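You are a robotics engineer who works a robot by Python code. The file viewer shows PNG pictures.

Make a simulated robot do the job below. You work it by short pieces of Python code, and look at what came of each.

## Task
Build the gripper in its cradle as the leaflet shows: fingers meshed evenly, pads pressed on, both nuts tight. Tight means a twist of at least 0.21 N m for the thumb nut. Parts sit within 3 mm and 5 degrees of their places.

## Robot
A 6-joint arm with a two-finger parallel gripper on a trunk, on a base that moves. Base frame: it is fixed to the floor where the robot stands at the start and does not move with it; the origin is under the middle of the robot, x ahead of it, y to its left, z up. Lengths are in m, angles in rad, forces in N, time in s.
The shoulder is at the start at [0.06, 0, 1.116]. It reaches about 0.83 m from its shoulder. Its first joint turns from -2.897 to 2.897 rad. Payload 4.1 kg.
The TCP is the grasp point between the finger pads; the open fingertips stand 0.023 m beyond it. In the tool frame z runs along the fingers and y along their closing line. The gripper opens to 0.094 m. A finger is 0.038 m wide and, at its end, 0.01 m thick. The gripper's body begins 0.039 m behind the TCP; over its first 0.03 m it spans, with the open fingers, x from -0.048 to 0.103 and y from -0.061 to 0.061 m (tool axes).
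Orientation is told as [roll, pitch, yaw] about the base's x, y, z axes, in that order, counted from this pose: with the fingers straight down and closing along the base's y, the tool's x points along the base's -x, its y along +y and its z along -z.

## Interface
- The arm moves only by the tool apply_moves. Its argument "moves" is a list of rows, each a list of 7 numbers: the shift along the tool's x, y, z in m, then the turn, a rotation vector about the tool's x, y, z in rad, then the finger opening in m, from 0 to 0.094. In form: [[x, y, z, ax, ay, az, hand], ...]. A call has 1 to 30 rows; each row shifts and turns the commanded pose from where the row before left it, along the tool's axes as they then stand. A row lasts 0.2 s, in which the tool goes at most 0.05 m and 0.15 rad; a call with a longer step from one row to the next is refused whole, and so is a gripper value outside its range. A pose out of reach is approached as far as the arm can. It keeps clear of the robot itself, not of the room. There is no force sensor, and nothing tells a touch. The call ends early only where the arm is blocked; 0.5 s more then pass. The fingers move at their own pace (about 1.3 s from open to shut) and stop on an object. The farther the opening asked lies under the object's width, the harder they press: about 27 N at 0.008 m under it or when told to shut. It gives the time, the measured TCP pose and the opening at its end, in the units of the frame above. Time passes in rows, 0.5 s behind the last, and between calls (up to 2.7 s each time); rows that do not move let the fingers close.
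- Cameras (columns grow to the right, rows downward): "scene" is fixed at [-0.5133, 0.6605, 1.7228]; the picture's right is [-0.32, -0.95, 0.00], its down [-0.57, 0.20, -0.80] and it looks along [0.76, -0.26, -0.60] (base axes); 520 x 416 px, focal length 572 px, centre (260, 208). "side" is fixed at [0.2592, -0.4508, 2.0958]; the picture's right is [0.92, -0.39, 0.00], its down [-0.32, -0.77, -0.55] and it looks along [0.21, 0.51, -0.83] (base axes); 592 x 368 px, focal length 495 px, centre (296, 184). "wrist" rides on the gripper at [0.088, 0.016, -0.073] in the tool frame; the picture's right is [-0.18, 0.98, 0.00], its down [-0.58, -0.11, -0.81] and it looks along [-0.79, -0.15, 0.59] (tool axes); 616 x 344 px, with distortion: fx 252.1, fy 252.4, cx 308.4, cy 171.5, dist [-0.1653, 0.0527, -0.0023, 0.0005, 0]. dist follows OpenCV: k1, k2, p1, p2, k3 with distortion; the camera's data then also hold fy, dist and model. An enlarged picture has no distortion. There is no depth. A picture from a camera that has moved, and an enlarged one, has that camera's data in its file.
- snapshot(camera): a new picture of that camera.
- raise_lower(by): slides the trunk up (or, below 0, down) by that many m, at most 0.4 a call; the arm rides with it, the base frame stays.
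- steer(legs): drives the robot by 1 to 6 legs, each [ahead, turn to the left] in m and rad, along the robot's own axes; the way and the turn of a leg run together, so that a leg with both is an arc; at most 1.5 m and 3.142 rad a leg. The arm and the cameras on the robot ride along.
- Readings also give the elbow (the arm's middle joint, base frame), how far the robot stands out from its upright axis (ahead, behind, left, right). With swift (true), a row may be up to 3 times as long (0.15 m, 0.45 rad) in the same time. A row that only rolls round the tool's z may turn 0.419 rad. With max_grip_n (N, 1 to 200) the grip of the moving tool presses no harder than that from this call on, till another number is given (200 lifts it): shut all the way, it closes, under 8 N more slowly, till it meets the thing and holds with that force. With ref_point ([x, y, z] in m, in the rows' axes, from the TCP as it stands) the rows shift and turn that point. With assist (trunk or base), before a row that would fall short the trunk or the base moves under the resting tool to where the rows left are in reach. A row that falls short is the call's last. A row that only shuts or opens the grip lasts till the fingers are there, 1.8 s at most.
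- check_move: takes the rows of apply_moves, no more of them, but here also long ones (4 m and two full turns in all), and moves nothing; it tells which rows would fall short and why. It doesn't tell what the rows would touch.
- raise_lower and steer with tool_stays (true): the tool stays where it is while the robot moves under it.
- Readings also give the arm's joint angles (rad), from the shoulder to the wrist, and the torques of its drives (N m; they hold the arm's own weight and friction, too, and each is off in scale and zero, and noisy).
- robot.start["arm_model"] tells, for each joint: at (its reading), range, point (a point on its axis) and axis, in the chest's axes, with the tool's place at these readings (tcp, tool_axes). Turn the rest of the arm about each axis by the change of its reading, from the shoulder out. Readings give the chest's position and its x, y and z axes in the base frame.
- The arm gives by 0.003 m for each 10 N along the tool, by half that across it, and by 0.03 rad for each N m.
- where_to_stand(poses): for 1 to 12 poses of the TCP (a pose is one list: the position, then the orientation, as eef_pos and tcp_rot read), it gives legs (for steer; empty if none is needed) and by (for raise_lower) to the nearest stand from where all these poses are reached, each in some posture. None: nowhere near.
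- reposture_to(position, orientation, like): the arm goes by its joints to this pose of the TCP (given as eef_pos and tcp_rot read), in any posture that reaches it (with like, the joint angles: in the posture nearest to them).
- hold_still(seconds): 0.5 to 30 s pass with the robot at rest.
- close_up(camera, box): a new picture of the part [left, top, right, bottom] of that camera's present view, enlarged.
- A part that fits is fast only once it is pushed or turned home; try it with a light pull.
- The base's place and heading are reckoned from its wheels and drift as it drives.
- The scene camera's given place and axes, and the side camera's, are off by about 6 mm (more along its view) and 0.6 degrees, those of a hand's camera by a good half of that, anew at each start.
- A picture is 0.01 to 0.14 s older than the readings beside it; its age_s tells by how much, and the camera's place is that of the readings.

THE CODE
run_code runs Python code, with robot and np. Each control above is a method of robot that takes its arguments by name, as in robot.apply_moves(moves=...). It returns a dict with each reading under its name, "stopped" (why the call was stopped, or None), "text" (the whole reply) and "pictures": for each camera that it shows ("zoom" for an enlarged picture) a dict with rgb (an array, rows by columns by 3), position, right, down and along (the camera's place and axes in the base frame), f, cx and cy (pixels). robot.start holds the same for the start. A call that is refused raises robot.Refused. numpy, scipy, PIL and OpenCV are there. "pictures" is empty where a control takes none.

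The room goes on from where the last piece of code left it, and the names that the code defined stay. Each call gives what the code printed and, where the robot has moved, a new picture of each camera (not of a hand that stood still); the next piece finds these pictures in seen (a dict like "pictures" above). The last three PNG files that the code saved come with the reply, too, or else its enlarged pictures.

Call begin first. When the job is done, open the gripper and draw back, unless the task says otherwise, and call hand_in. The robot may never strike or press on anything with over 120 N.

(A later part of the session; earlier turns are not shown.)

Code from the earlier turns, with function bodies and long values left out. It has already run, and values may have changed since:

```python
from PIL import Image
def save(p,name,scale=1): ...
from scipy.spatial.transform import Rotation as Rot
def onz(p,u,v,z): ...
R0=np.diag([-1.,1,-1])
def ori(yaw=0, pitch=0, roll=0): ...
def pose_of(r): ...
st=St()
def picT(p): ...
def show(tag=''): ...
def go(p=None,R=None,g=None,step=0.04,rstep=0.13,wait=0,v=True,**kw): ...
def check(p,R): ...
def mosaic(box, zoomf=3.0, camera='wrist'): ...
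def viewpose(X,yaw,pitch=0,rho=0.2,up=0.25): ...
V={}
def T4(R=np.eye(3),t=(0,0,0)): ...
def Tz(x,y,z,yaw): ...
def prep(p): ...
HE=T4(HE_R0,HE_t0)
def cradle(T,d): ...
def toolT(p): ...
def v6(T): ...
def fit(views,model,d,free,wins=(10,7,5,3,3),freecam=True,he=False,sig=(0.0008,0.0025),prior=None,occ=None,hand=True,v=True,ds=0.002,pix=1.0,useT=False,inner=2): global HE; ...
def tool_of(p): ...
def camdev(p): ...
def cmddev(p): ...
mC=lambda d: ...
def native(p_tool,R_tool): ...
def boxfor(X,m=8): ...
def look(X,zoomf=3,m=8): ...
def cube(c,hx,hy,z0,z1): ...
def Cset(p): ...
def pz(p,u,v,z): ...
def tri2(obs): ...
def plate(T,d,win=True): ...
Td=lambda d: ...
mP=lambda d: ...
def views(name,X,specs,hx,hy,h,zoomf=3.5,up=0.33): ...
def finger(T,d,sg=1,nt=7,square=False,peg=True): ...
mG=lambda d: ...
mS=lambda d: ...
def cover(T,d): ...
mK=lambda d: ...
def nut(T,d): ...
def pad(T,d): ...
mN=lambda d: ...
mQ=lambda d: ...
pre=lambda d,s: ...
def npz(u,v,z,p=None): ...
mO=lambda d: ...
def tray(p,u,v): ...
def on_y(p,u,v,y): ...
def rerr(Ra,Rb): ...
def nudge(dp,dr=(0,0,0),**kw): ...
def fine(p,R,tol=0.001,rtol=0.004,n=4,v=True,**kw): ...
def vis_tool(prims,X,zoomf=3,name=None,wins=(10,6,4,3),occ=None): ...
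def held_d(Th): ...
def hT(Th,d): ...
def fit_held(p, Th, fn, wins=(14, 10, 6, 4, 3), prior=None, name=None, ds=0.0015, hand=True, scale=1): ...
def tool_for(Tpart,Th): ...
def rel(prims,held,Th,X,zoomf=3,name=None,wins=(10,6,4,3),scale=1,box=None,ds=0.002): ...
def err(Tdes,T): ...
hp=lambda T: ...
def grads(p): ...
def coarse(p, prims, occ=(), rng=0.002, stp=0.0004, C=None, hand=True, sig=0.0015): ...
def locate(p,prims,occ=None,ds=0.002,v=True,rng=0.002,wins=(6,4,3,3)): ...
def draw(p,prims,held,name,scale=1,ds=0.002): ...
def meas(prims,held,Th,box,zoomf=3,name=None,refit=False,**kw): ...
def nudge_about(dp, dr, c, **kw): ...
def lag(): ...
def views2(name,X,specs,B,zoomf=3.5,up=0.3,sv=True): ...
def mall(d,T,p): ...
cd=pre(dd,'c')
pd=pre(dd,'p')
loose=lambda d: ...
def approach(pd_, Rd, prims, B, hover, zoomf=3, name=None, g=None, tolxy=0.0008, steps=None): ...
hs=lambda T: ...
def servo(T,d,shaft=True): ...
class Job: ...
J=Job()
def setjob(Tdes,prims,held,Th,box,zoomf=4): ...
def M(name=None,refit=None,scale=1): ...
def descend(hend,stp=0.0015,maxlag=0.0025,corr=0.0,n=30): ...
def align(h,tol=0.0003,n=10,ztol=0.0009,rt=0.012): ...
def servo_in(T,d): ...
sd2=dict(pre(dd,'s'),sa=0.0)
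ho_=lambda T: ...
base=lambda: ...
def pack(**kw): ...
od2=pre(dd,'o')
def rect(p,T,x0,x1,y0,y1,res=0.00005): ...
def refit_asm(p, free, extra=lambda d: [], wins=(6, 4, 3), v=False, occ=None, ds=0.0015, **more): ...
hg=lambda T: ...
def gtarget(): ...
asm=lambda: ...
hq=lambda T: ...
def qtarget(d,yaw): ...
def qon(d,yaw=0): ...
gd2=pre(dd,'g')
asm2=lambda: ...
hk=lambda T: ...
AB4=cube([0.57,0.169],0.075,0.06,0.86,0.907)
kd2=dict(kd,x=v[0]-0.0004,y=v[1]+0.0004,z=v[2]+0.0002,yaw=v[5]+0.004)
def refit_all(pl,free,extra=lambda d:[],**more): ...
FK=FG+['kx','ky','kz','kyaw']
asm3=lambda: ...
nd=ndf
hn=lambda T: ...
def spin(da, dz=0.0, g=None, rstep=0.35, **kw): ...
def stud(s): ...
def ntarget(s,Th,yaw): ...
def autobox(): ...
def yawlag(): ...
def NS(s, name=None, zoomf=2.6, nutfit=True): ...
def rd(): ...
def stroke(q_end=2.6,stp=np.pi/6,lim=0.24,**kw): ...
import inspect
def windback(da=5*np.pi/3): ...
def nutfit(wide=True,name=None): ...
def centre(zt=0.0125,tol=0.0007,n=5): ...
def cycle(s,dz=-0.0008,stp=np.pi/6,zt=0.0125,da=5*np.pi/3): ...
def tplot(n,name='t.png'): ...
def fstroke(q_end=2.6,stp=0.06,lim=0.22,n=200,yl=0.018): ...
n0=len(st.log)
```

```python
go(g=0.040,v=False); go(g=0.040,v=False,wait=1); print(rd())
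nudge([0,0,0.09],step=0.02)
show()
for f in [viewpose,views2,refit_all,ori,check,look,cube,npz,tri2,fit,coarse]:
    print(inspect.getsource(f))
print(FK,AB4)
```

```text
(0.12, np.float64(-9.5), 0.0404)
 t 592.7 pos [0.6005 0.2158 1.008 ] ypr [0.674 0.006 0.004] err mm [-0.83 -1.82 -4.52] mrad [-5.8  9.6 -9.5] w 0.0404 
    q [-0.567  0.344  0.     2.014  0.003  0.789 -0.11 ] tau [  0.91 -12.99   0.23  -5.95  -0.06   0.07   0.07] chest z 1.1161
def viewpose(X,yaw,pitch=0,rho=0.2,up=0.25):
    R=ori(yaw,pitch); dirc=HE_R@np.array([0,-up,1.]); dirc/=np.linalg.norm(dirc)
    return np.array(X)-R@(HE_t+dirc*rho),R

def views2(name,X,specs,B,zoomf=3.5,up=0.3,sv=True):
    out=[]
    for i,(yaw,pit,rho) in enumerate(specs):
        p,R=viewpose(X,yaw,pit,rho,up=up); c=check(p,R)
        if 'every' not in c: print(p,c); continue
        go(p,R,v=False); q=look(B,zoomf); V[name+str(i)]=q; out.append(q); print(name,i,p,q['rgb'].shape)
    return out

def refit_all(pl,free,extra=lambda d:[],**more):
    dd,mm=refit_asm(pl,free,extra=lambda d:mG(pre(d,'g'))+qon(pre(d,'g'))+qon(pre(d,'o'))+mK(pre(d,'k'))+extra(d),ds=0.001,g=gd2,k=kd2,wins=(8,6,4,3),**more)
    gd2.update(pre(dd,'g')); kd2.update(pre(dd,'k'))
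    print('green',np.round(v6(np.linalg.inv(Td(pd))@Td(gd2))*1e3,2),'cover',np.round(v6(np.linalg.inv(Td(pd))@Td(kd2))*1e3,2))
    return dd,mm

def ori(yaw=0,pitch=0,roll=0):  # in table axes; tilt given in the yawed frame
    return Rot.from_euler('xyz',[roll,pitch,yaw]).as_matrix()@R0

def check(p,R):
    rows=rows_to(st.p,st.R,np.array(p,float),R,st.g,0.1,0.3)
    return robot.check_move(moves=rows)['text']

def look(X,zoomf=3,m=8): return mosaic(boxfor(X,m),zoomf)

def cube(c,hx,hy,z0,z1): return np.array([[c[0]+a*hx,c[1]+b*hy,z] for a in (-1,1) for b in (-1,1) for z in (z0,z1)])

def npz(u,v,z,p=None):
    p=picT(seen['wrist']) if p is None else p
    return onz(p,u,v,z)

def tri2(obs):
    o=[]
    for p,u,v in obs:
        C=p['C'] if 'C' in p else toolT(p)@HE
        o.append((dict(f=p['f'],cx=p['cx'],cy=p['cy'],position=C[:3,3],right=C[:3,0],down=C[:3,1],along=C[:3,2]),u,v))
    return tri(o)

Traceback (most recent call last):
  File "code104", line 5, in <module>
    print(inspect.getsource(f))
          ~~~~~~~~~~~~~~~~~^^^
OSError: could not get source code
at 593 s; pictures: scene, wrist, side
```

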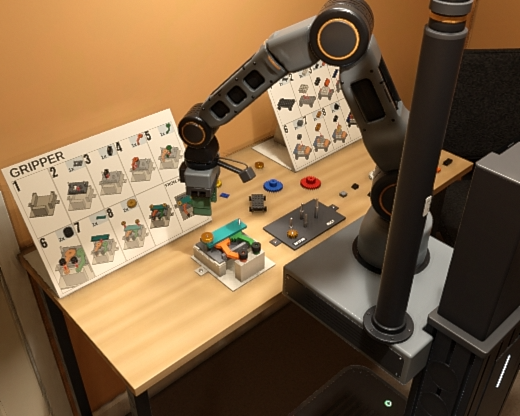

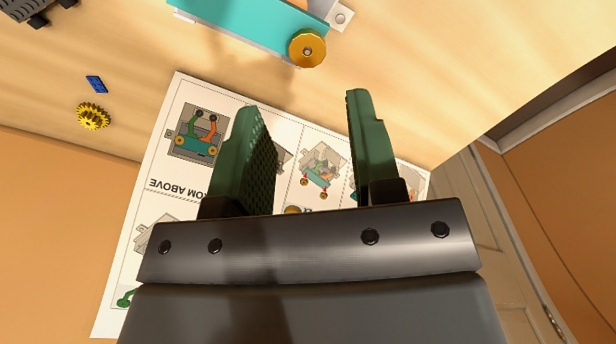

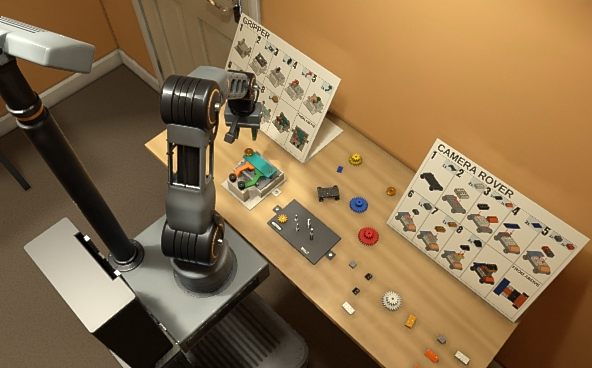

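```python
X2=np.array([0.83,-0.157,0.833])
for yaw,pit,rho in [(0,0,0.3),(-0.8,0,0.28),(-1.57,0,0.26)]:
    p,R=viewpose(X2,yaw,pit,rho,up=0.15); print(yaw,p,check(p,R)[:200])
go([0.60,0.10,1.03],ori(0.2),g=0.05)
p,R=viewpose(X2,-0.3,0,0.3,up=0.1); print(p)
p=np.array([0.68,-0.09,1.02]); print(check(p,R))
go(p,R)
```

```text
0 [ 0.7087 -0.134   0.9731] every row is in reach
-0.8 [ 0.7699 -0.0658  0.959 ] every row is in reach
-1.57 [ 0.8477 -0.0637  0.9449] every row is in reach
 t 593.9 pos [0.6006 0.0993 1.0266] ypr [ 0.19   0.    -0.006] err mm [ 0.58 -0.75 -3.4 ] mrad [ -5.9  -1.2 -10. ] w 0.0496 
    q [-0.29   0.173  0.     2.183 -0.007  0.785  0.103] tau [  0.35 -10.4    0.5   -6.52  -0.2    0.07   0.17] chest z 1.1161
[ 0.712  -0.0944  0.9623]
every row is in reach
 t 595.6 pos [ 0.6779 -0.0909  1.017 ] ypr [-0.304 -0.001 -0.005] err mm [-2.13 -0.92 -3.  ] mrad [-5.1  0.5 -4. ] w 0.0496 
    q [ 0.215  0.382  0.     1.923 -0.007  0.836  0.096] tau [  0.13 -14.67   0.69  -5.78  -0.2    0.02   0.13] chest z 1.1161
at 596 s; pictures: scene, wrist, side
```

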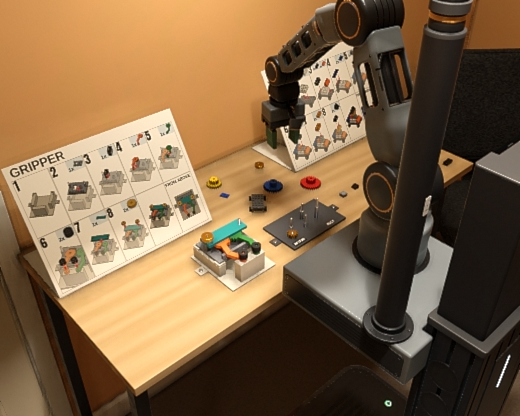

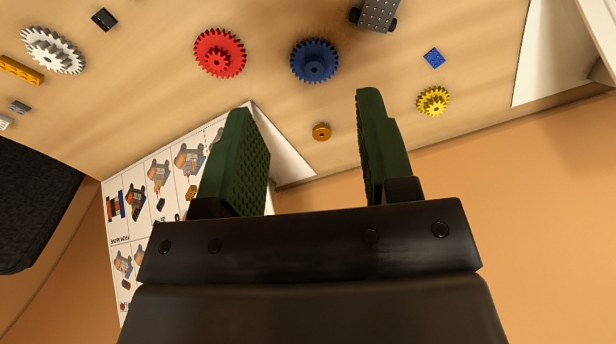

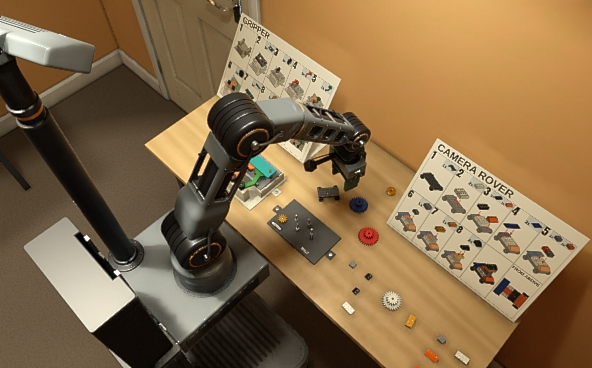

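```python
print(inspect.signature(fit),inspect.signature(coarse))
pa=mosaic([230,70,360,200],4); V['n2a']=pa; save(pa,'a.png') if False else Image.fromarray(pa['rgb']).save('a.png')
w0=picT(seen['wrist'])
print('nut',npz(321,131,0.833)); print('leaf corner',npz(252,101,0.82),'foot',npz(317,174,0.822),npz(275,187,0.822),'far corner',npz(103,180,0.82))
print('wall',npz(400,153,0.82),npz(500,120,0.82))
print('blue',npz(315,60,0.83),'yellow',npz(433,101,0.83),'red',npz(220,53,0.83))
p=np.array([0.76,-0.03,0.99]); R=ori(-1.2); print(check(p,R)); go(p,R)
pb=look(cube(X2,0.09,0.09,0.82,0.84),3); V['n2b']=pb; Image.fromarray(pb['rgb']).save('b.png')
```

```text
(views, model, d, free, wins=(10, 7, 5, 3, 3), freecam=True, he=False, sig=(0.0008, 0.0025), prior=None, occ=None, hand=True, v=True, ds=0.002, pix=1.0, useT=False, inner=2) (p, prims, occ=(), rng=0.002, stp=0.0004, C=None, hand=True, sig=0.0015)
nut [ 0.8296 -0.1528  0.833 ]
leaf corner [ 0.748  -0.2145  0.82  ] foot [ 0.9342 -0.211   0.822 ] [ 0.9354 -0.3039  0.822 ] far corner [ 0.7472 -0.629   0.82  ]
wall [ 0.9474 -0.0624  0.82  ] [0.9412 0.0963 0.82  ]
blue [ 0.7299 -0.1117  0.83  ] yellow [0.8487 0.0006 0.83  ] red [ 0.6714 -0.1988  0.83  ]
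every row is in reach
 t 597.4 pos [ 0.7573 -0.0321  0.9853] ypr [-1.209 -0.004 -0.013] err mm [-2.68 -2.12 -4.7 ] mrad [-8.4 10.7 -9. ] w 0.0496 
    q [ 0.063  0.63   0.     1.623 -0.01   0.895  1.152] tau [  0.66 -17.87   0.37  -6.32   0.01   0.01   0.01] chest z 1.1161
at 597 s; pictures: scene, wrist, side, a.png, b.png
```

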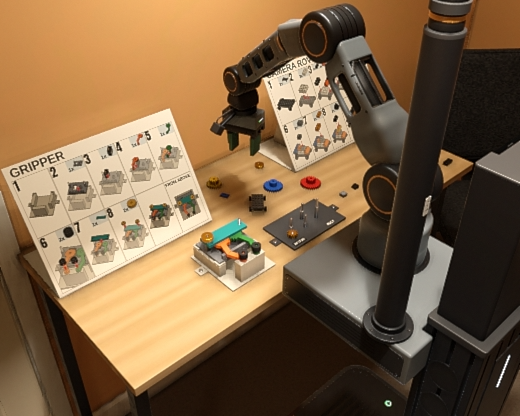

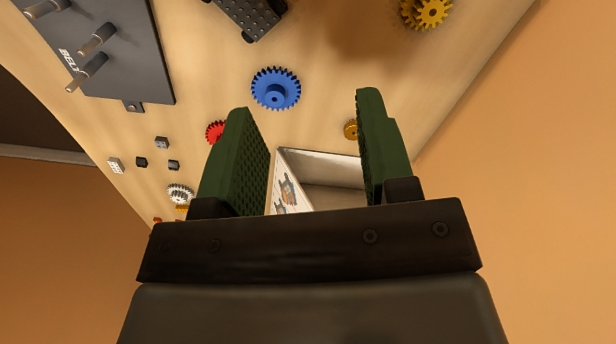

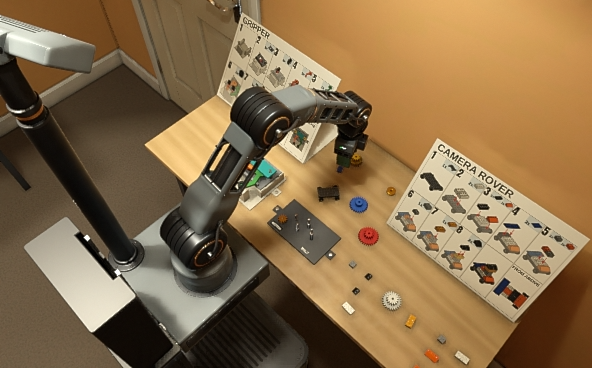

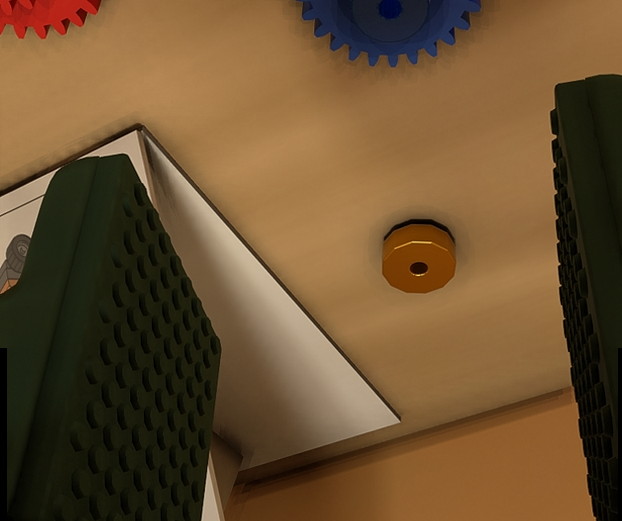

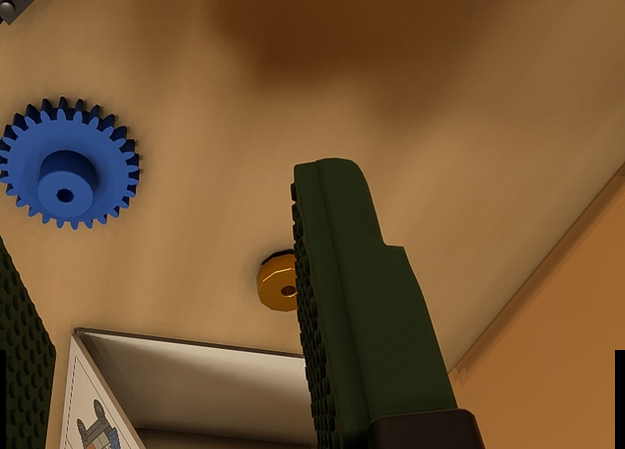

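```python
za=robot.close_up(camera='scene',box=[190,30,330,180])['pictures']['zoom']; zb=robot.close_up(camera='side',box=[300,70,470,240])['pictures']['zoom']
print(za['rgb'].shape,zb['rgb'].shape)
print(robot.start['arm_model'])
```

```text
(416, 520, 3) (368, 592, 3)
{'at': [0.26721, 0.0946, 0.0, 2.02301, 0.0, 1.02416, -0.26738], 'range': [[-2.86234, 2.86234], [-1.46608, 2.05949], [0.0, 0.0], [0.03491, 2.56563], [-2.86234, 2.86234], [-2.00713, 2.00713], [-3.00197, 3.00197]], 'point': [[0.06, 0.0, -0.1608], [0.06, 0.0, 0.0001], [0.0685, -0.0024, 0.0933], [0.1232, -0.0174, 0.3074], [0.2302, -0.0467, 0.2823], [0.4189, -0.0983, 0.1632], [0.4189, -0.0983, 0.0932]], 'axis': [[0.0, 0.0, -1.0], [0.2641, 0.9645, 0.0], [0.0, 0.0, 0.0], [0.2641, 0.9645, 0.0], [0.8239, -0.2256, -0.52], [0.2641, 0.9645, 0.0], [-0.0001, 0.0, -1.0]], 'slides': [False, False, False, False, False, False, False], 'tcp': [0.4189, -0.0983, -0.0138], 'tool_axes': [[-1.0, -0.0001, 0.0001], [-0.0001, 1.0, 0.0], [-0.0001, 0.0, -1.0]]}
at 597 s; pictures: 2310_zoom.png, 2311_zoom.png
```

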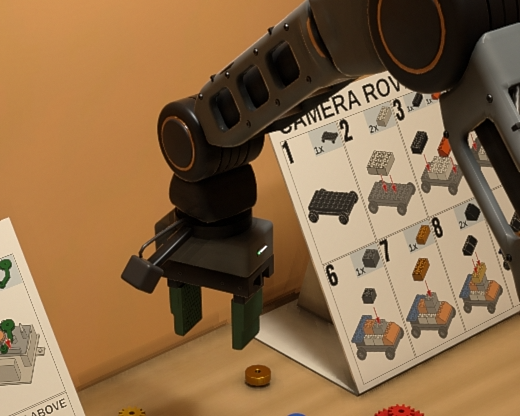

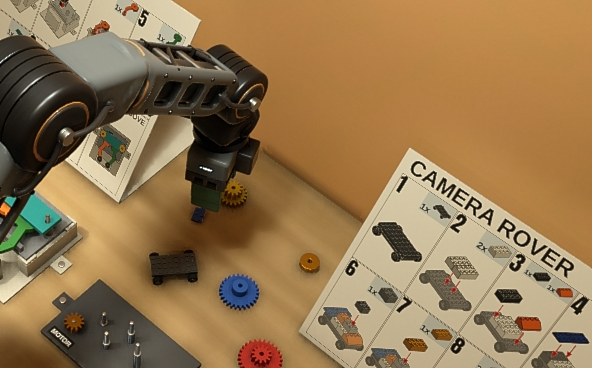

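```python
Rt=ori(-np.pi/2,-0.21); print(Rt[:,2],Rt[:,0])
Xn=np.array([0.830,-0.153,0.833])
p=Xn-Rt[:,2]*0.10; print(p,check(p,Rt),check(Xn-Rt[:,2]*0.015,Rt))
go([0.81,-0.07,0.97],Rt,g=0.05,v=False)
go(p,Rt,step=0.02)
pc=look(cube(Xn,0.03,0.03,0.82,0.84),6); V['n2c']=pc; Image.fromarray(pc['rgb']).save('a.png')
n2=dict(nd); n2.update(x=Xn[0],y=Xn[1])
best=[]
for yw in np.arange(0,np.pi/6,np.pi/24):
    n2['yaw']=yw; d=fit([pc],mN,dict(n2),['x','y','yaw'],wins=(25,18,12,8,5,3),freecam=False,ds=0.001)
    best.append(d)
```

```text
[ 0.     -0.2085 -0.978 ] [-0.      0.978  -0.2085]
[ 0.83   -0.1322  0.9308] every row is in reach every row is in reach
 t 600.1 pos [ 0.8264 -0.1386  0.9285] ypr [-1.575 -0.215 -0.011] err mm [-3.64 -6.4  -2.3 ] mrad [-5.  10.8 -6.5] w 0.0496 
    q [ 0.175  0.965  0.     1.213 -0.264  0.951  1.553] tau [  0.1  -21.03   0.43  -6.27  -0.42   0.     0.1 ] chest z 1.1161
match [(25, 1.44)]
x=830.59(0.18) y=-153.68(0.12) yaw=14.58(37.18)
match [(26, 1.24)]
x=831.36(0.21) y=-153.94(0.12) yaw=154.00(34.22)
match [(34, 1.13)]
x=832.06(0.16) y=-154.26(0.11) yaw=242.63(32.69)
match [(23, 1.04)]
x=831.45(0.15) y=-153.56(0.12) yaw=410.65(36.51)
at 600 s; pictures: scene, wrist, side, a.png
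```

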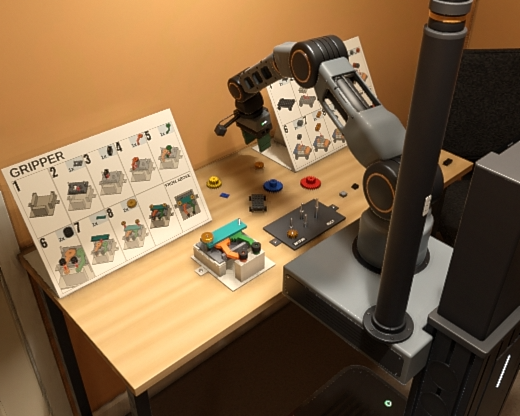

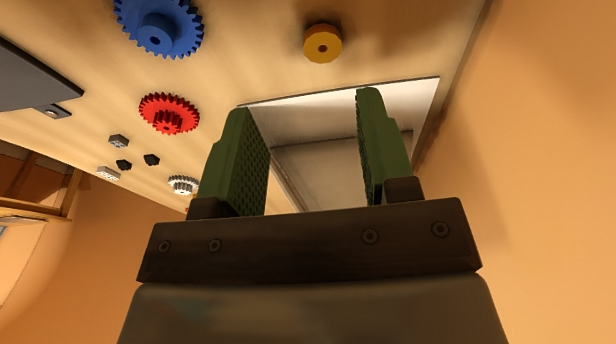

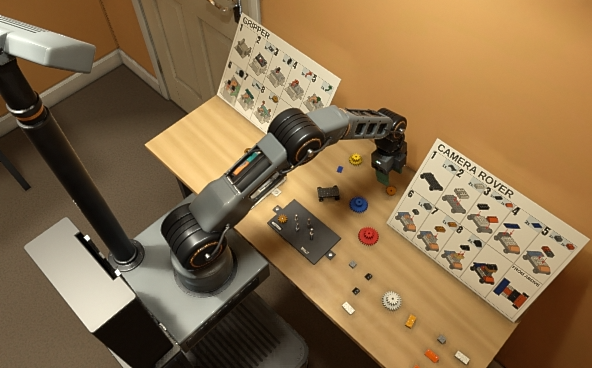

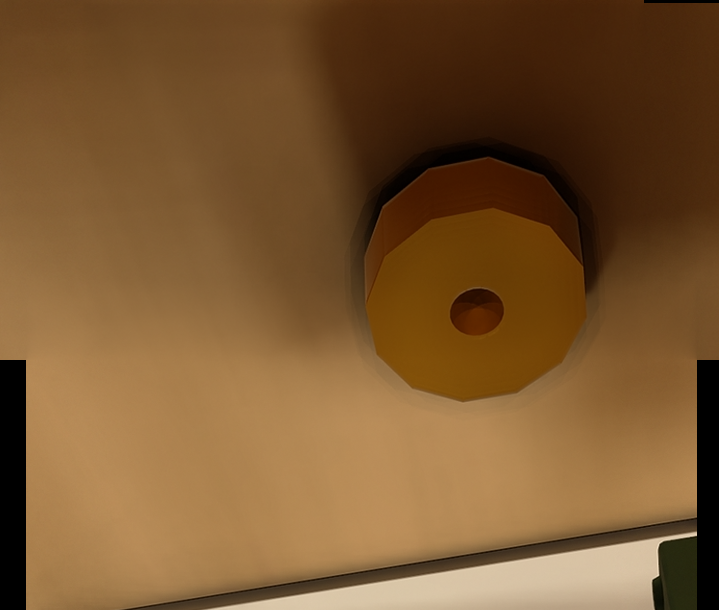

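```python
print(tri2([(pa,419,268),(pc,477,311)]))
print(tri2([(pa,419,268),(pb,289,291),(pc,477,311)]))
C=pc['C'] if 'C' in pc else toolT(pc)@HE
q=dict(f=pc['f'],cx=pc['cx'],cy=pc['cy'],position=C[:3,3],right=C[:3,0],down=C[:3,1],along=C[:3,2])
x0=onz(q,477,311,0.8329); print(x0, onz(q,495,208,0.8329)-x0)
v=onz(q,495,208,0.8329)-x0
n2=dict(nd); n2.update(x=x0[0],y=x0[1])
for yw in np.arange(0,np.pi/6,np.pi/24):
    n2['yaw']=yw; d=fit([pc],mN,dict(n2),['x','y','z','yaw'],wins=(12,8,5,3),freecam=False,ds=0.001)
print(np.arctan2(v[1],v[0])%(np.pi/6))
```

```text
(array([ 0.8363, -0.1559,  0.8334]), [0.00038, 0.00038])
(array([ 0.8359, -0.1559,  0.8335]), [0.00048, 0.00062, 0.00055])
[ 0.8364 -0.1567  0.8329] [0.004  0.0132 0.    ]
match [(154, 1.51)]
x=836.33(0.06) y=-156.04(0.32) z=833.85(0.42) yaw=35.50(19.97)
match [(150, 0.25)]
x=836.32(0.04) y=-156.40(0.21) z=833.41(0.28) yaw=237.74(13.27)
match [(150, 0.24)]
x=836.33(0.04) y=-156.41(0.21) z=833.40(0.27) yaw=247.10(12.98)
match [(151, 0.24)]
x=836.33(0.04) y=-156.38(0.21) z=833.44(0.28) yaw=258.38(13.43)
0.23010180925766943
at 600 s; pictures: none, as the robot has not moved
```

```python
n2.update(x=0.83633,y=-0.1564,z=0.8334,yaw=0.247)
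Rt=ori(-1.728,-0.21)
pg=np.array([n2['x'],n2['y'],n2['z']-0.004])-Rt[:,2]*0.0196
Tg=np.eye(4); Tg[:3,:3]=Rt; Tg[:3,3]=pg
fine(pg-Rt[:,2]*0.06,Rt,g=0.045,step=0.015)
fine(pg+[0,0.004,0.025],Rt,step=0.01)
setjob(Tg,mN(n2),lambda T:[],np.eye(4),[258,50,360,165],5)
M('a.png')
za=robot.close_up(camera='scene',box=[200,50,330,190]); zb=robot.close_up(camera='side',box=[340,100,470,240])
Image.fromarray(za['pictures']['zoom']['rgb']).save('b.png'); Image.fromarray(zb['pictures']['zoom']['rgb']).save('c.png')
```

```text
fine 3 left [ 0.31 -0.08 -1.75] [-1.8  1.3  1.8] cmd-off [2.2 4.9 2.9]
fine 3 left [ 0.42  1.89 -0.83] [-0.8  1.1  1.8] cmd-off [2.  3.7 3.1]
togo [  0.35  -3.27 -25.77] mrad [-1. -0.  3.] lag [-2.4 -4.4 -2.4] inl 53/82 dev [0.56 0.47 0.47] tau -21.49 -6.76 w 0.0446
at 607 s; pictures: scene, wrist, side, a.png, b.png, c.png
```

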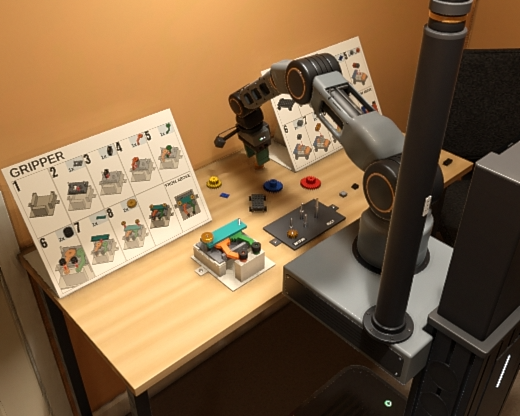

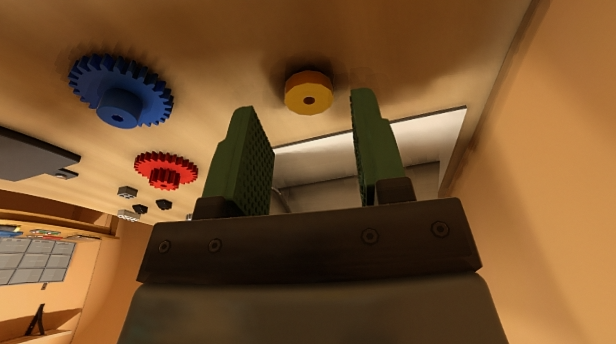

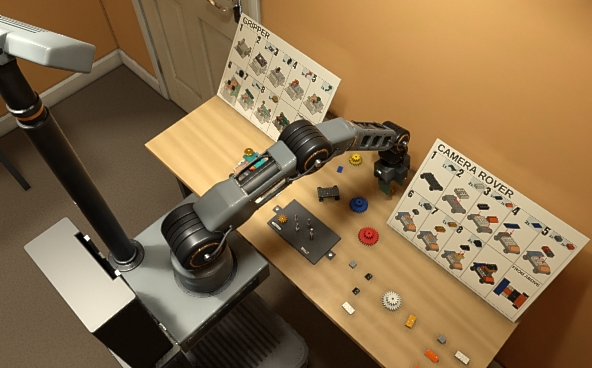

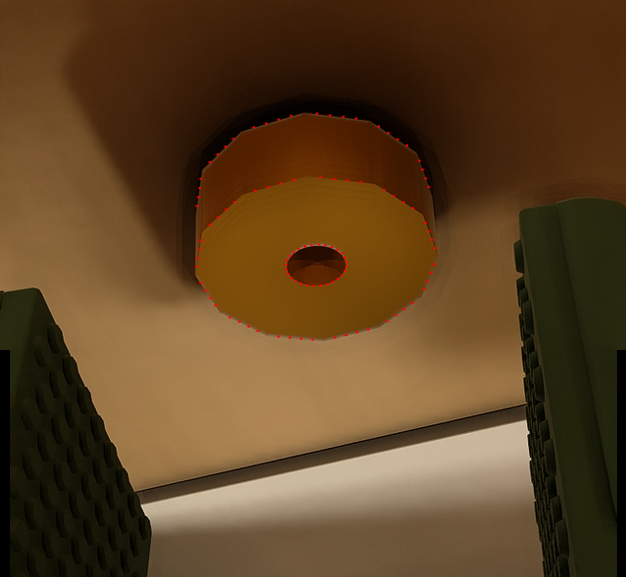

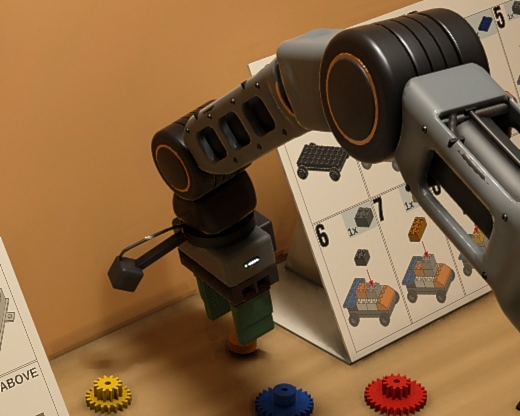

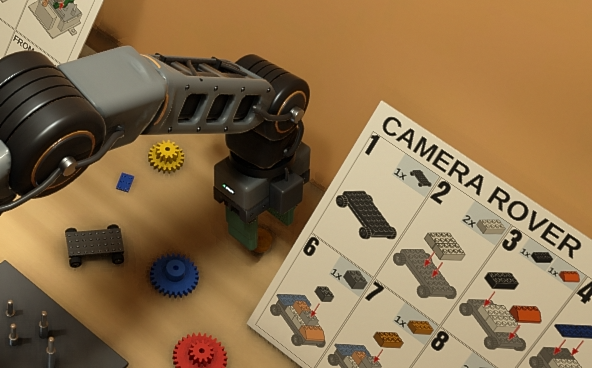

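```python
print(align(0.014,tol=0.0012,ztol=0.002,n=5))
print(descend(0.0008,stp=0.005,maxlag=0.003,corr=0.5))
M('a.png')
```

```text
togo [ -0.27  -1.63 -15.03] mrad [-1. -1.  3.] lag [-2.1 -2.8 -1.3] inl 52/82 dev [ 0.29  0.87 -0.42] tau -22.07 -6.87 w 0.0446
togo [  0.32   0.95 -13.8 ] mrad [-2.  0.  2.] lag [-2.4 -3.7 -1.5] inl 51/82 dev [0.51 0.35 0.21] tau -22.63 -6.18 w 0.0446
True
togo [-0.5   0.17 -8.92] mrad [-1. -0.  3.] lag [-1.7 -3.4 -1.4] inl 51/82 dev [ 0.08 -0.07  0.58] tau -21.91 -6.23 w 0.0446
togo [-0.51  0.16 -3.72] mrad [-1. -1.  3.] lag [-1.5 -3.5 -1.6] inl 51/82 dev [-0.22  0.38  0.17] tau -22.14 -6.75 w 0.0446
togo [-0.46  1.54 -0.42] mrad [-1. -1.  3.] lag [-1.3 -5.  -1.7] inl 47/82 dev [-0.2   0.07  0.38] tau -21.98 -6.91 w 0.0446
True
togo [-0.45  1.56 -0.4 ] mrad [-1. -1.  3.] lag [-1.3 -5.  -1.7] inl 50/82 dev [-0.21  0.05  0.36] tau -21.98 -6.91 w 0.0446
at 610 s; pictures: scene, wrist, side, a.png
```

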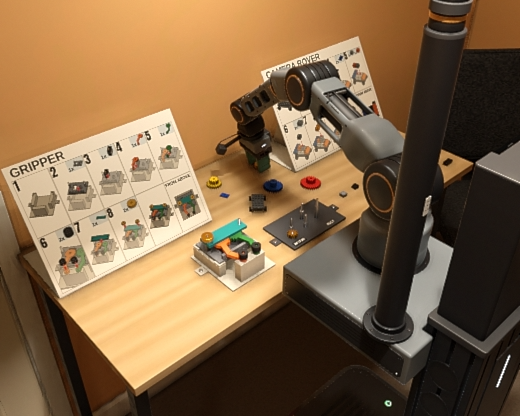

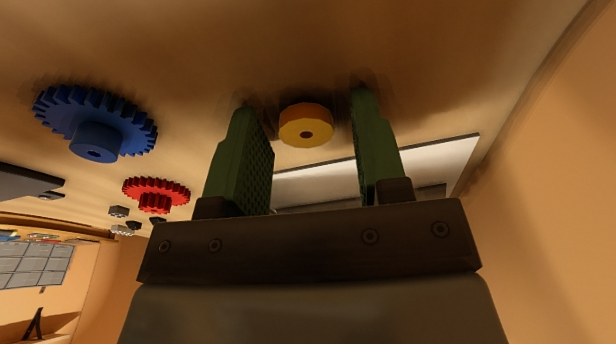

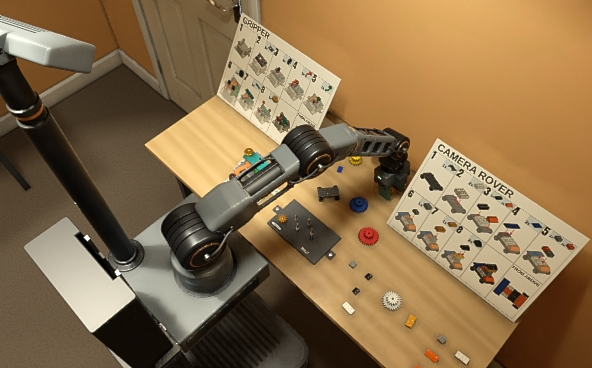

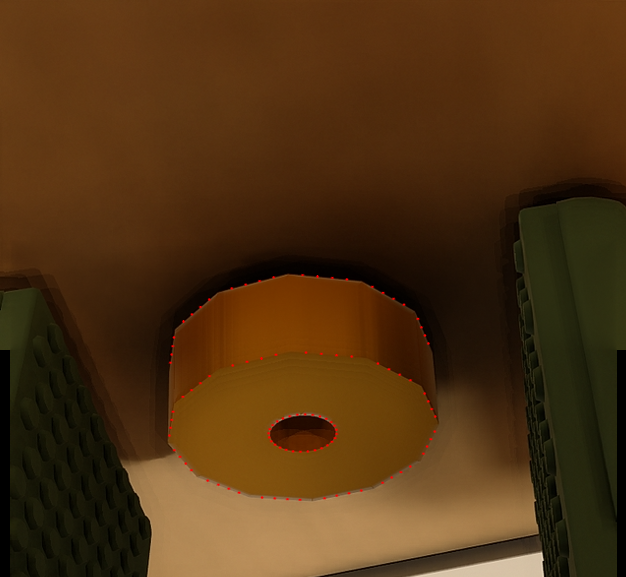

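```python
go(g=0.016,v=False); go(g=0.016,v=False,wait=2); print(rd())
Th2=np.linalg.inv(J.Tt)@Td(n2); Th2[1,3]=-0.0001; zset=st.p[2]
nudge([0,0.003,0.015],step=0.006); print(rd())
J.Th=Th2; Th2=nutfit(name='h.png')
```

```text
(0.07, np.float64(-9.9), 0.0265)
(0.1, np.float64(-9.9), 0.0265)
match [(147, 0.6)]
hx=-0.02(0.12) hy=-0.01(0.18) hz=0.08(0.16) ha=-1.39(3.00) hb=-0.47(3.13) hc=7.09(15.34)
in hand [ 0.6371 -0.1094 15.7014] ypr [ 1.9763 -0.0851  0.1904]
at 612 s; pictures: scene, wrist, side, h.png
```

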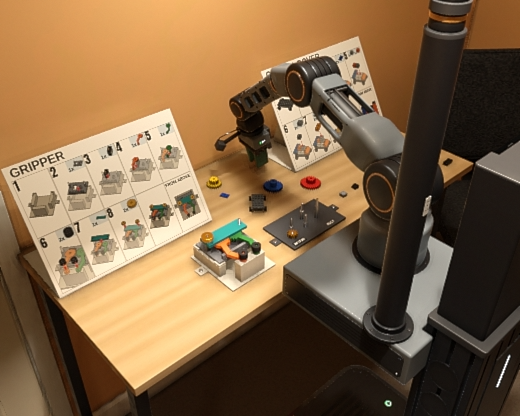

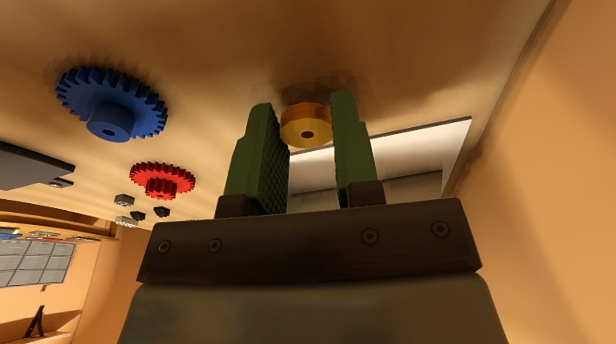

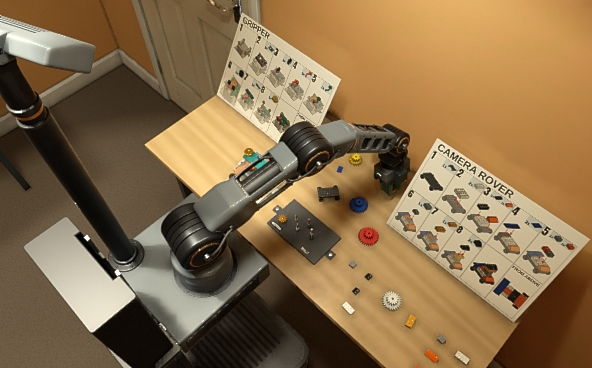

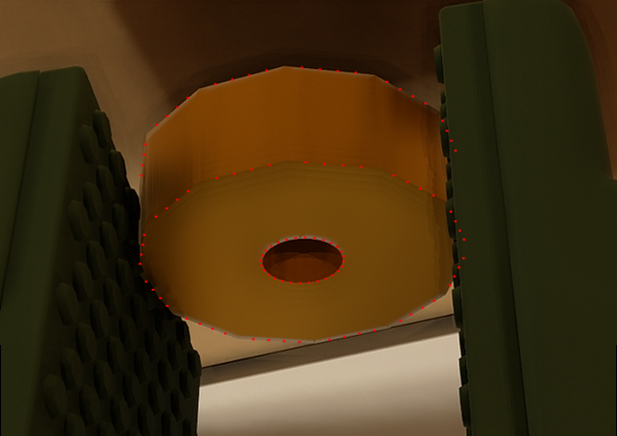

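```python
nudge([-0.012,0.060,0.0],step=0.015)
for k in range(8):
    mp,mR=pose_of(st.r); T=np.eye(4); T[:3,:3]=mR; T[:3,3]=mp; zn=(T@Th2)[2,3]; h=zn-0.8334
    print('h %.1f lag'%(h*1e3),np.round((mp-st.p)*1e3,1),st.r['joint torques'][1])
    if h<0.0006 or (mp-st.p)[2]>0.0005: break
    nudge([0,0,-min(0.005,h+0.0001)])
print((T@Th2)[:3,3], Rot.from_matrix((T@Th2)[:3,:3]).as_euler('xyz'))
J.Th=Th2; Th2=nutfit(name='h.png')
```

```text
h 12.1 lag [-3.7 -4.1 -4.7] -21.13
h 7.3 lag [-3.2 -4.1 -4.5] -21.68
h 3.7 lag [-3.  -3.4 -3.1] -22.15
h 0.0 lag [-1.6 -6.1 -3. ] -22.28
[ 0.8246 -0.0946  0.8334] [-0.001  -0.0007  0.2545]
match [(152, 0.73)]
hx=-0.37(0.13) hy=-0.39(0.18) hz=-0.45(0.16) ha=3.19(2.67) hb=1.18(3.12) hc=-4.52(14.47)
in hand [ 0.2374 -0.2924 16.2475] ypr [ 1.9721 -0.0831  0.1939]
at 615 s; pictures: scene, wrist, side, h.png
```

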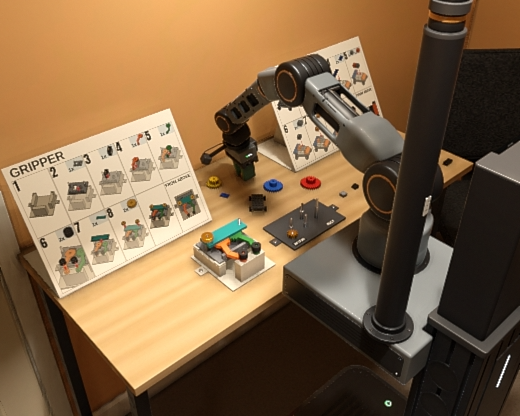

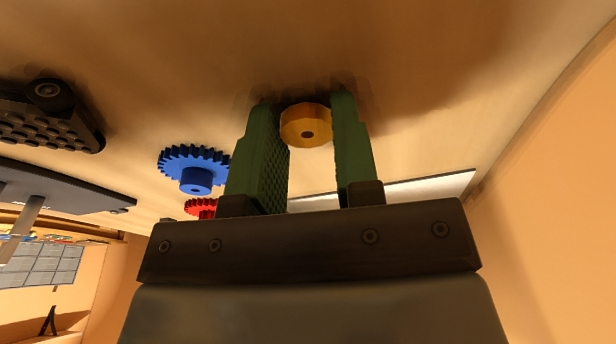

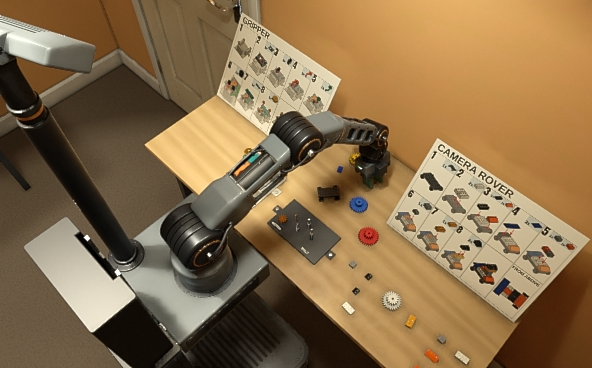

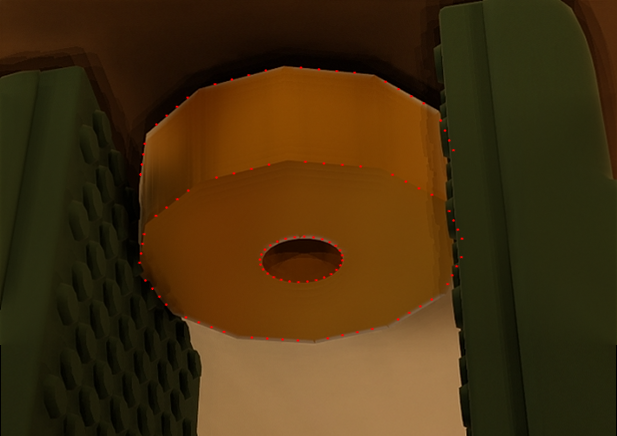

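```python
go(g=0.045,v=False); go(g=0.045,v=False,wait=1); print(rd())
nudge([0,0.002,0.03],step=0.008)
n2.update(x=0.8246,y=-0.0946,z=0.8334,yaw=0.25)
Tg=Tz(n2['x'],n2['y'],n2['z']+0.0125,-1.466)@T4(R0)
fine(Tg[:3,3]+[0,0,0.028],Tg[:3,:3],step=0.01,rstep=0.08)
pc=look(cube([n2['x'],n2['y']],0.022,0.022,0.82,0.835),6)
n2=fit([pc],mN,dict(n2),['x','y','yaw'],wins=(25,18,12,8,5,3),freecam=False,ds=0.001)
Tg=Tz(n2['x'],n2['y'],n2['z']+0.0125,n2['yaw']-0.247-1.466)@T4(R0)
setjob(Tg,mN(n2),lambda T:[],np.eye(4),[258,50,360,165],5); M('a.png')
```

```text
(0.09, np.float64(-9.9), 0.0445)
fine 3 left [ 1.12 -0.55  1.4 ] [-2.4 -6.3 -0. ] cmd-off [1.9 3.1 2. ]
match [(148, 0.25)]
x=824.70(0.03) y=-92.07(0.03) yaw=249.72(11.70)
togo [  0.17   2.13 -26.55] mrad [-3. -7.  3.] lag [-2.  -2.7 -3.5] inl 57/80 dev [-0.01 -0.15 -0.19] tau -21.69 -6.06 w 0.0445
at 621 s; pictures: scene, wrist, side, a.png
```

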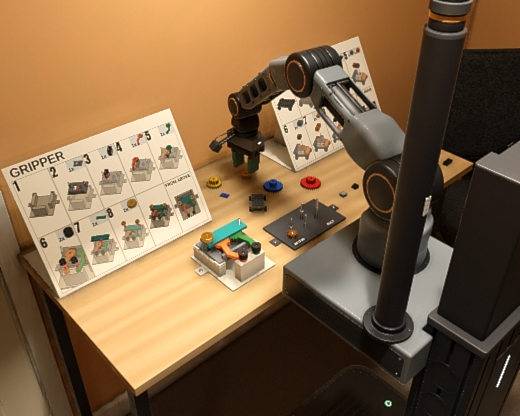

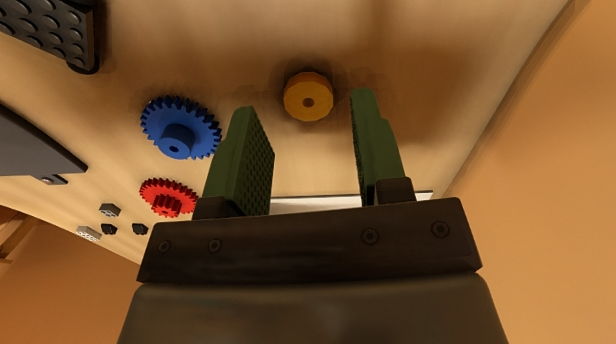

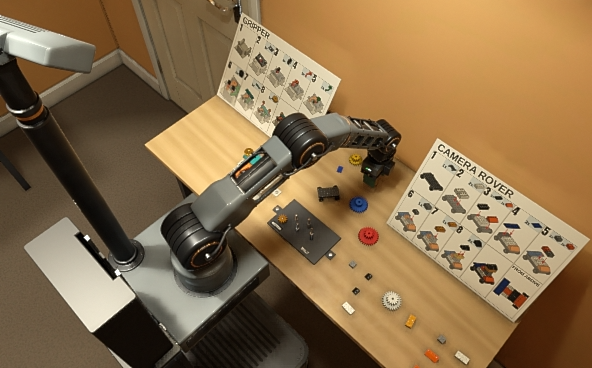

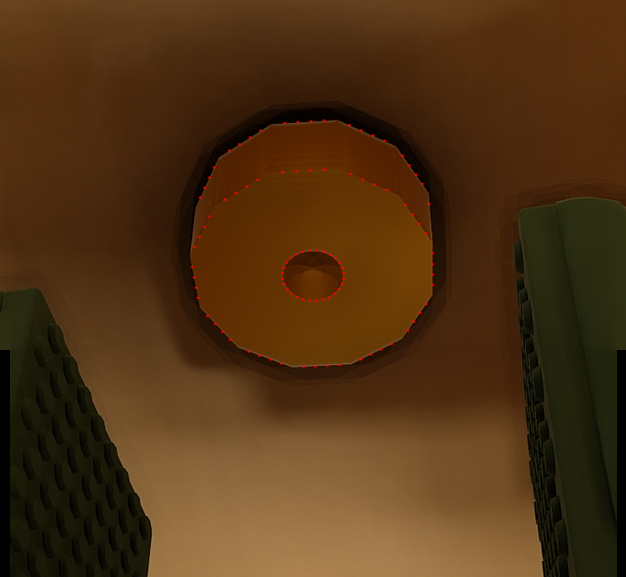

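```python
print(align(0.014,tol=0.001,ztol=0.002,n=5))
print(descend(0.001,stp=0.005,maxlag=0.003,corr=0.5))
print(align(0,tol=0.0005,ztol=0.0008,n=6))
M('a.png')
J.Th=np.linalg.inv(J.Tt)@Td(n2); Th2=nutfit()
```

```text
togo [ -0.59   0.1  -14.33] mrad [-3. -7.  3.] lag [-1.4 -2.8 -3.2] inl 60/80 dev [ 0.69  1.12 -0.47] tau -22.03 -6.13 w 0.0445
True
togo [-0.89  0.3  -9.02] mrad [-1. -8.  2.] lag [-0.8 -3.1 -3.5] inl 53/80 dev [ 1.12  1.33 -0.01] tau -21.0 -6.63 w 0.0445
togo [-0.01 -0.38 -3.9 ] mrad [-2. -7.  2.] lag [-1.2 -2.6 -3.6] inl 50/80 dev [0.42 1.34 0.12] tau -20.73 -6.49 w 0.0445
togo [-0.38 -0.34 -0.94] mrad [-2. -7.  3.] lag [-0.9 -2.4 -3.4] inl 54/80 dev [ 0.43  1.27 -0.2 ] tau -21.14 -6.5 w 0.0445
True
togo [-0.44 -0.32  0.51] mrad [-2. -8.  3.] lag [-0.4 -2.1 -3.9] inl 53/80 dev [0.9  1.46 0.18] tau -21.09 -6.24 w 0.0445
True
togo [-0.44 -0.32  0.51] mrad [-2. -8.  3.] lag [-0.4 -2.1 -3.9] inl 52/80 dev [0.9  1.46 0.18] tau -21.09 -6.24 w 0.0445
match [(149, 0.22)]
hx=-0.02(0.05) hy=-0.08(0.12) hz=-0.05(0.13) ha=0.20(2.73) hb=-0.48(3.02) hc=0.02(10.63)
in hand [-0.3854 -0.3852 12.0413] ypr [ 1.7162 -0.0081 -0.0034]
at 625 s; pictures: scene, wrist, side, a.png
```

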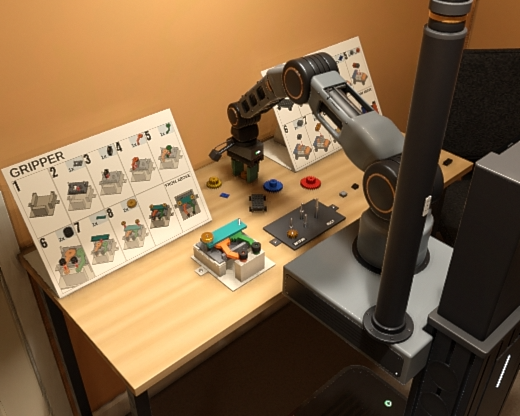

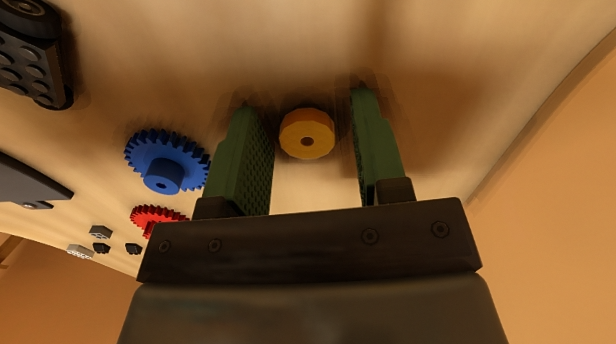

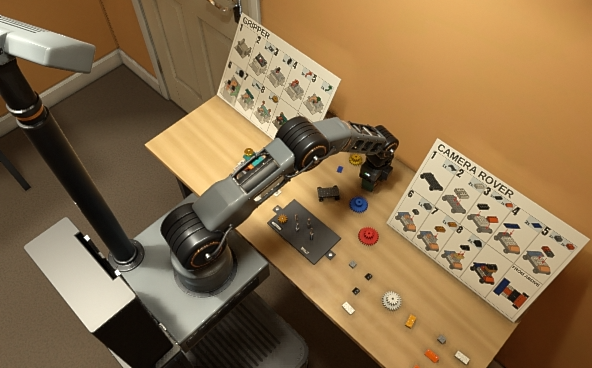

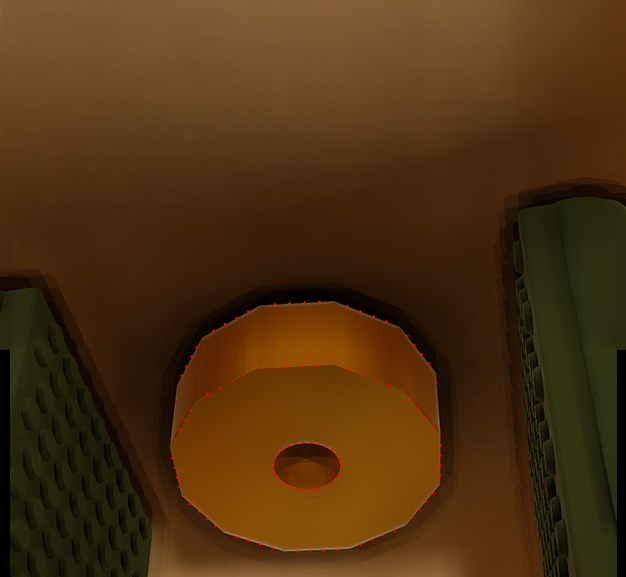

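```python
go(g=0.016,v=False); go(g=0.016,v=False,wait=2); print(rd())
nudge([0,0,0.03],step=0.008); print(rd())
Th2[1,3]=-0.0001; J.Th=Th2; Th2=nutfit(name='h.png'); J.Th=Th2; Th2=nutfit(wide=False)
```

```text
(0.06, np.float64(-4.9), 0.0266)
(0.11, np.float64(-4.9), 0.0266)
match [(142, 0.37)]
hx=-0.05(0.06) hy=-0.25(0.14) hz=-0.16(0.16) ha=0.19(2.84) hb=0.59(3.05) hc=-5.29(11.90)
in hand [-0.6411 -0.1148 12.1997] ypr [ 1.7109 -0.0075 -0.0031]
match [(144, 0.27)]
hx=-0.00(0.06) hy=-0.00(0.13) hz=-0.00(0.14) ha=0.14(2.75) hb=0.45(3.04) hc=0.15(11.51)
in hand [-0.6431 -0.1166 12.2014] ypr [ 1.7111 -0.007  -0.003 ]
at 627 s; pictures: scene, wrist, side, h.png
```

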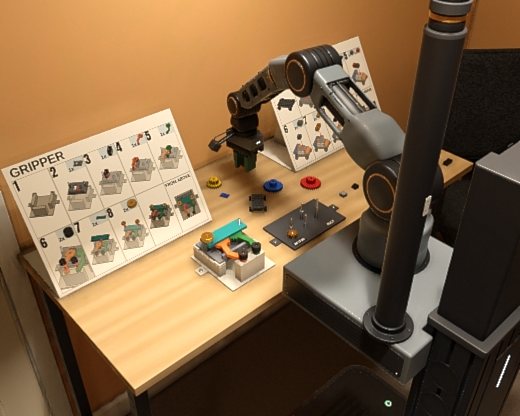

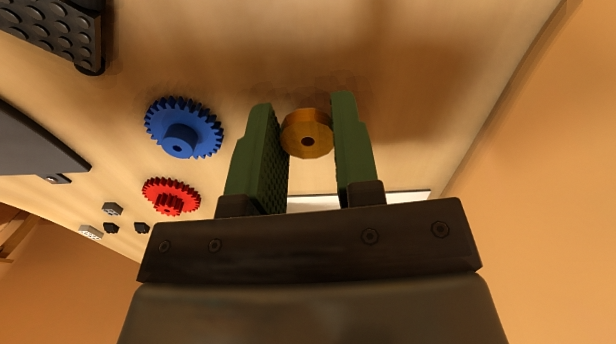

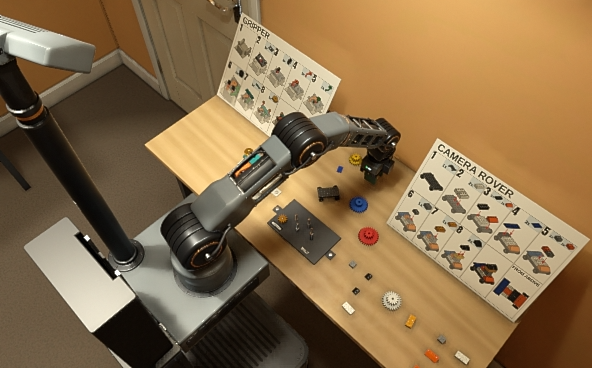

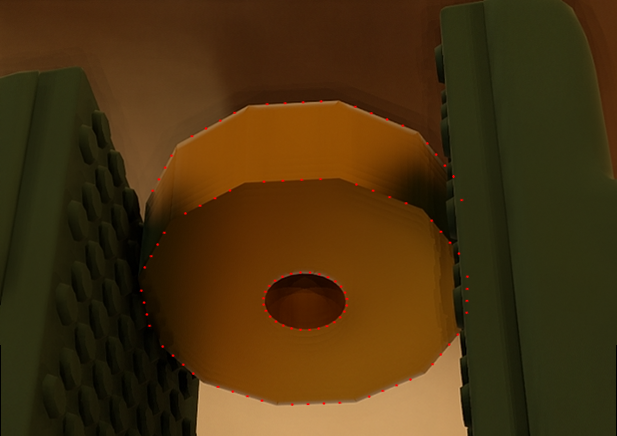

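```python
nudge([0,0.01,0.10],step=0.03)
go([0.68,0.03,1.01],ori(-1.4),v=False)
print(FK)
import copy
old=copy.deepcopy(dict(cd=cd,pd=pd,sd2=sd2,od2=od2,gd2=gd2,kd2=kd2))
vs=views2('g',[0.57,0.17,0.885],[(-1.4,0.1,0.19),(0,0.3,0.21),(1.4,0.1,0.19)],AB4)
print(rd())
```

```text
['px', 'py', 'pyaw', 'ox', 'oy', 'oyaw', 'oz', 'gx', 'gy', 'gz', 'gyaw', 'kx', 'ky', 'kz', 'kyaw']
g 0 [0.5721 0.1868 0.9676] (629, 1056, 3)
g 1 [0.5639 0.1772 0.9879] (710, 790, 3)
g 2 [0.5624 0.1549 0.9676] (694, 1035, 3)
(0.07, np.float64(-9.5), 0.0266)
at 637 s; pictures: scene, wrist, side, 2429_zoom.png, 2430_zoom.png, 2431_zoom.png
```

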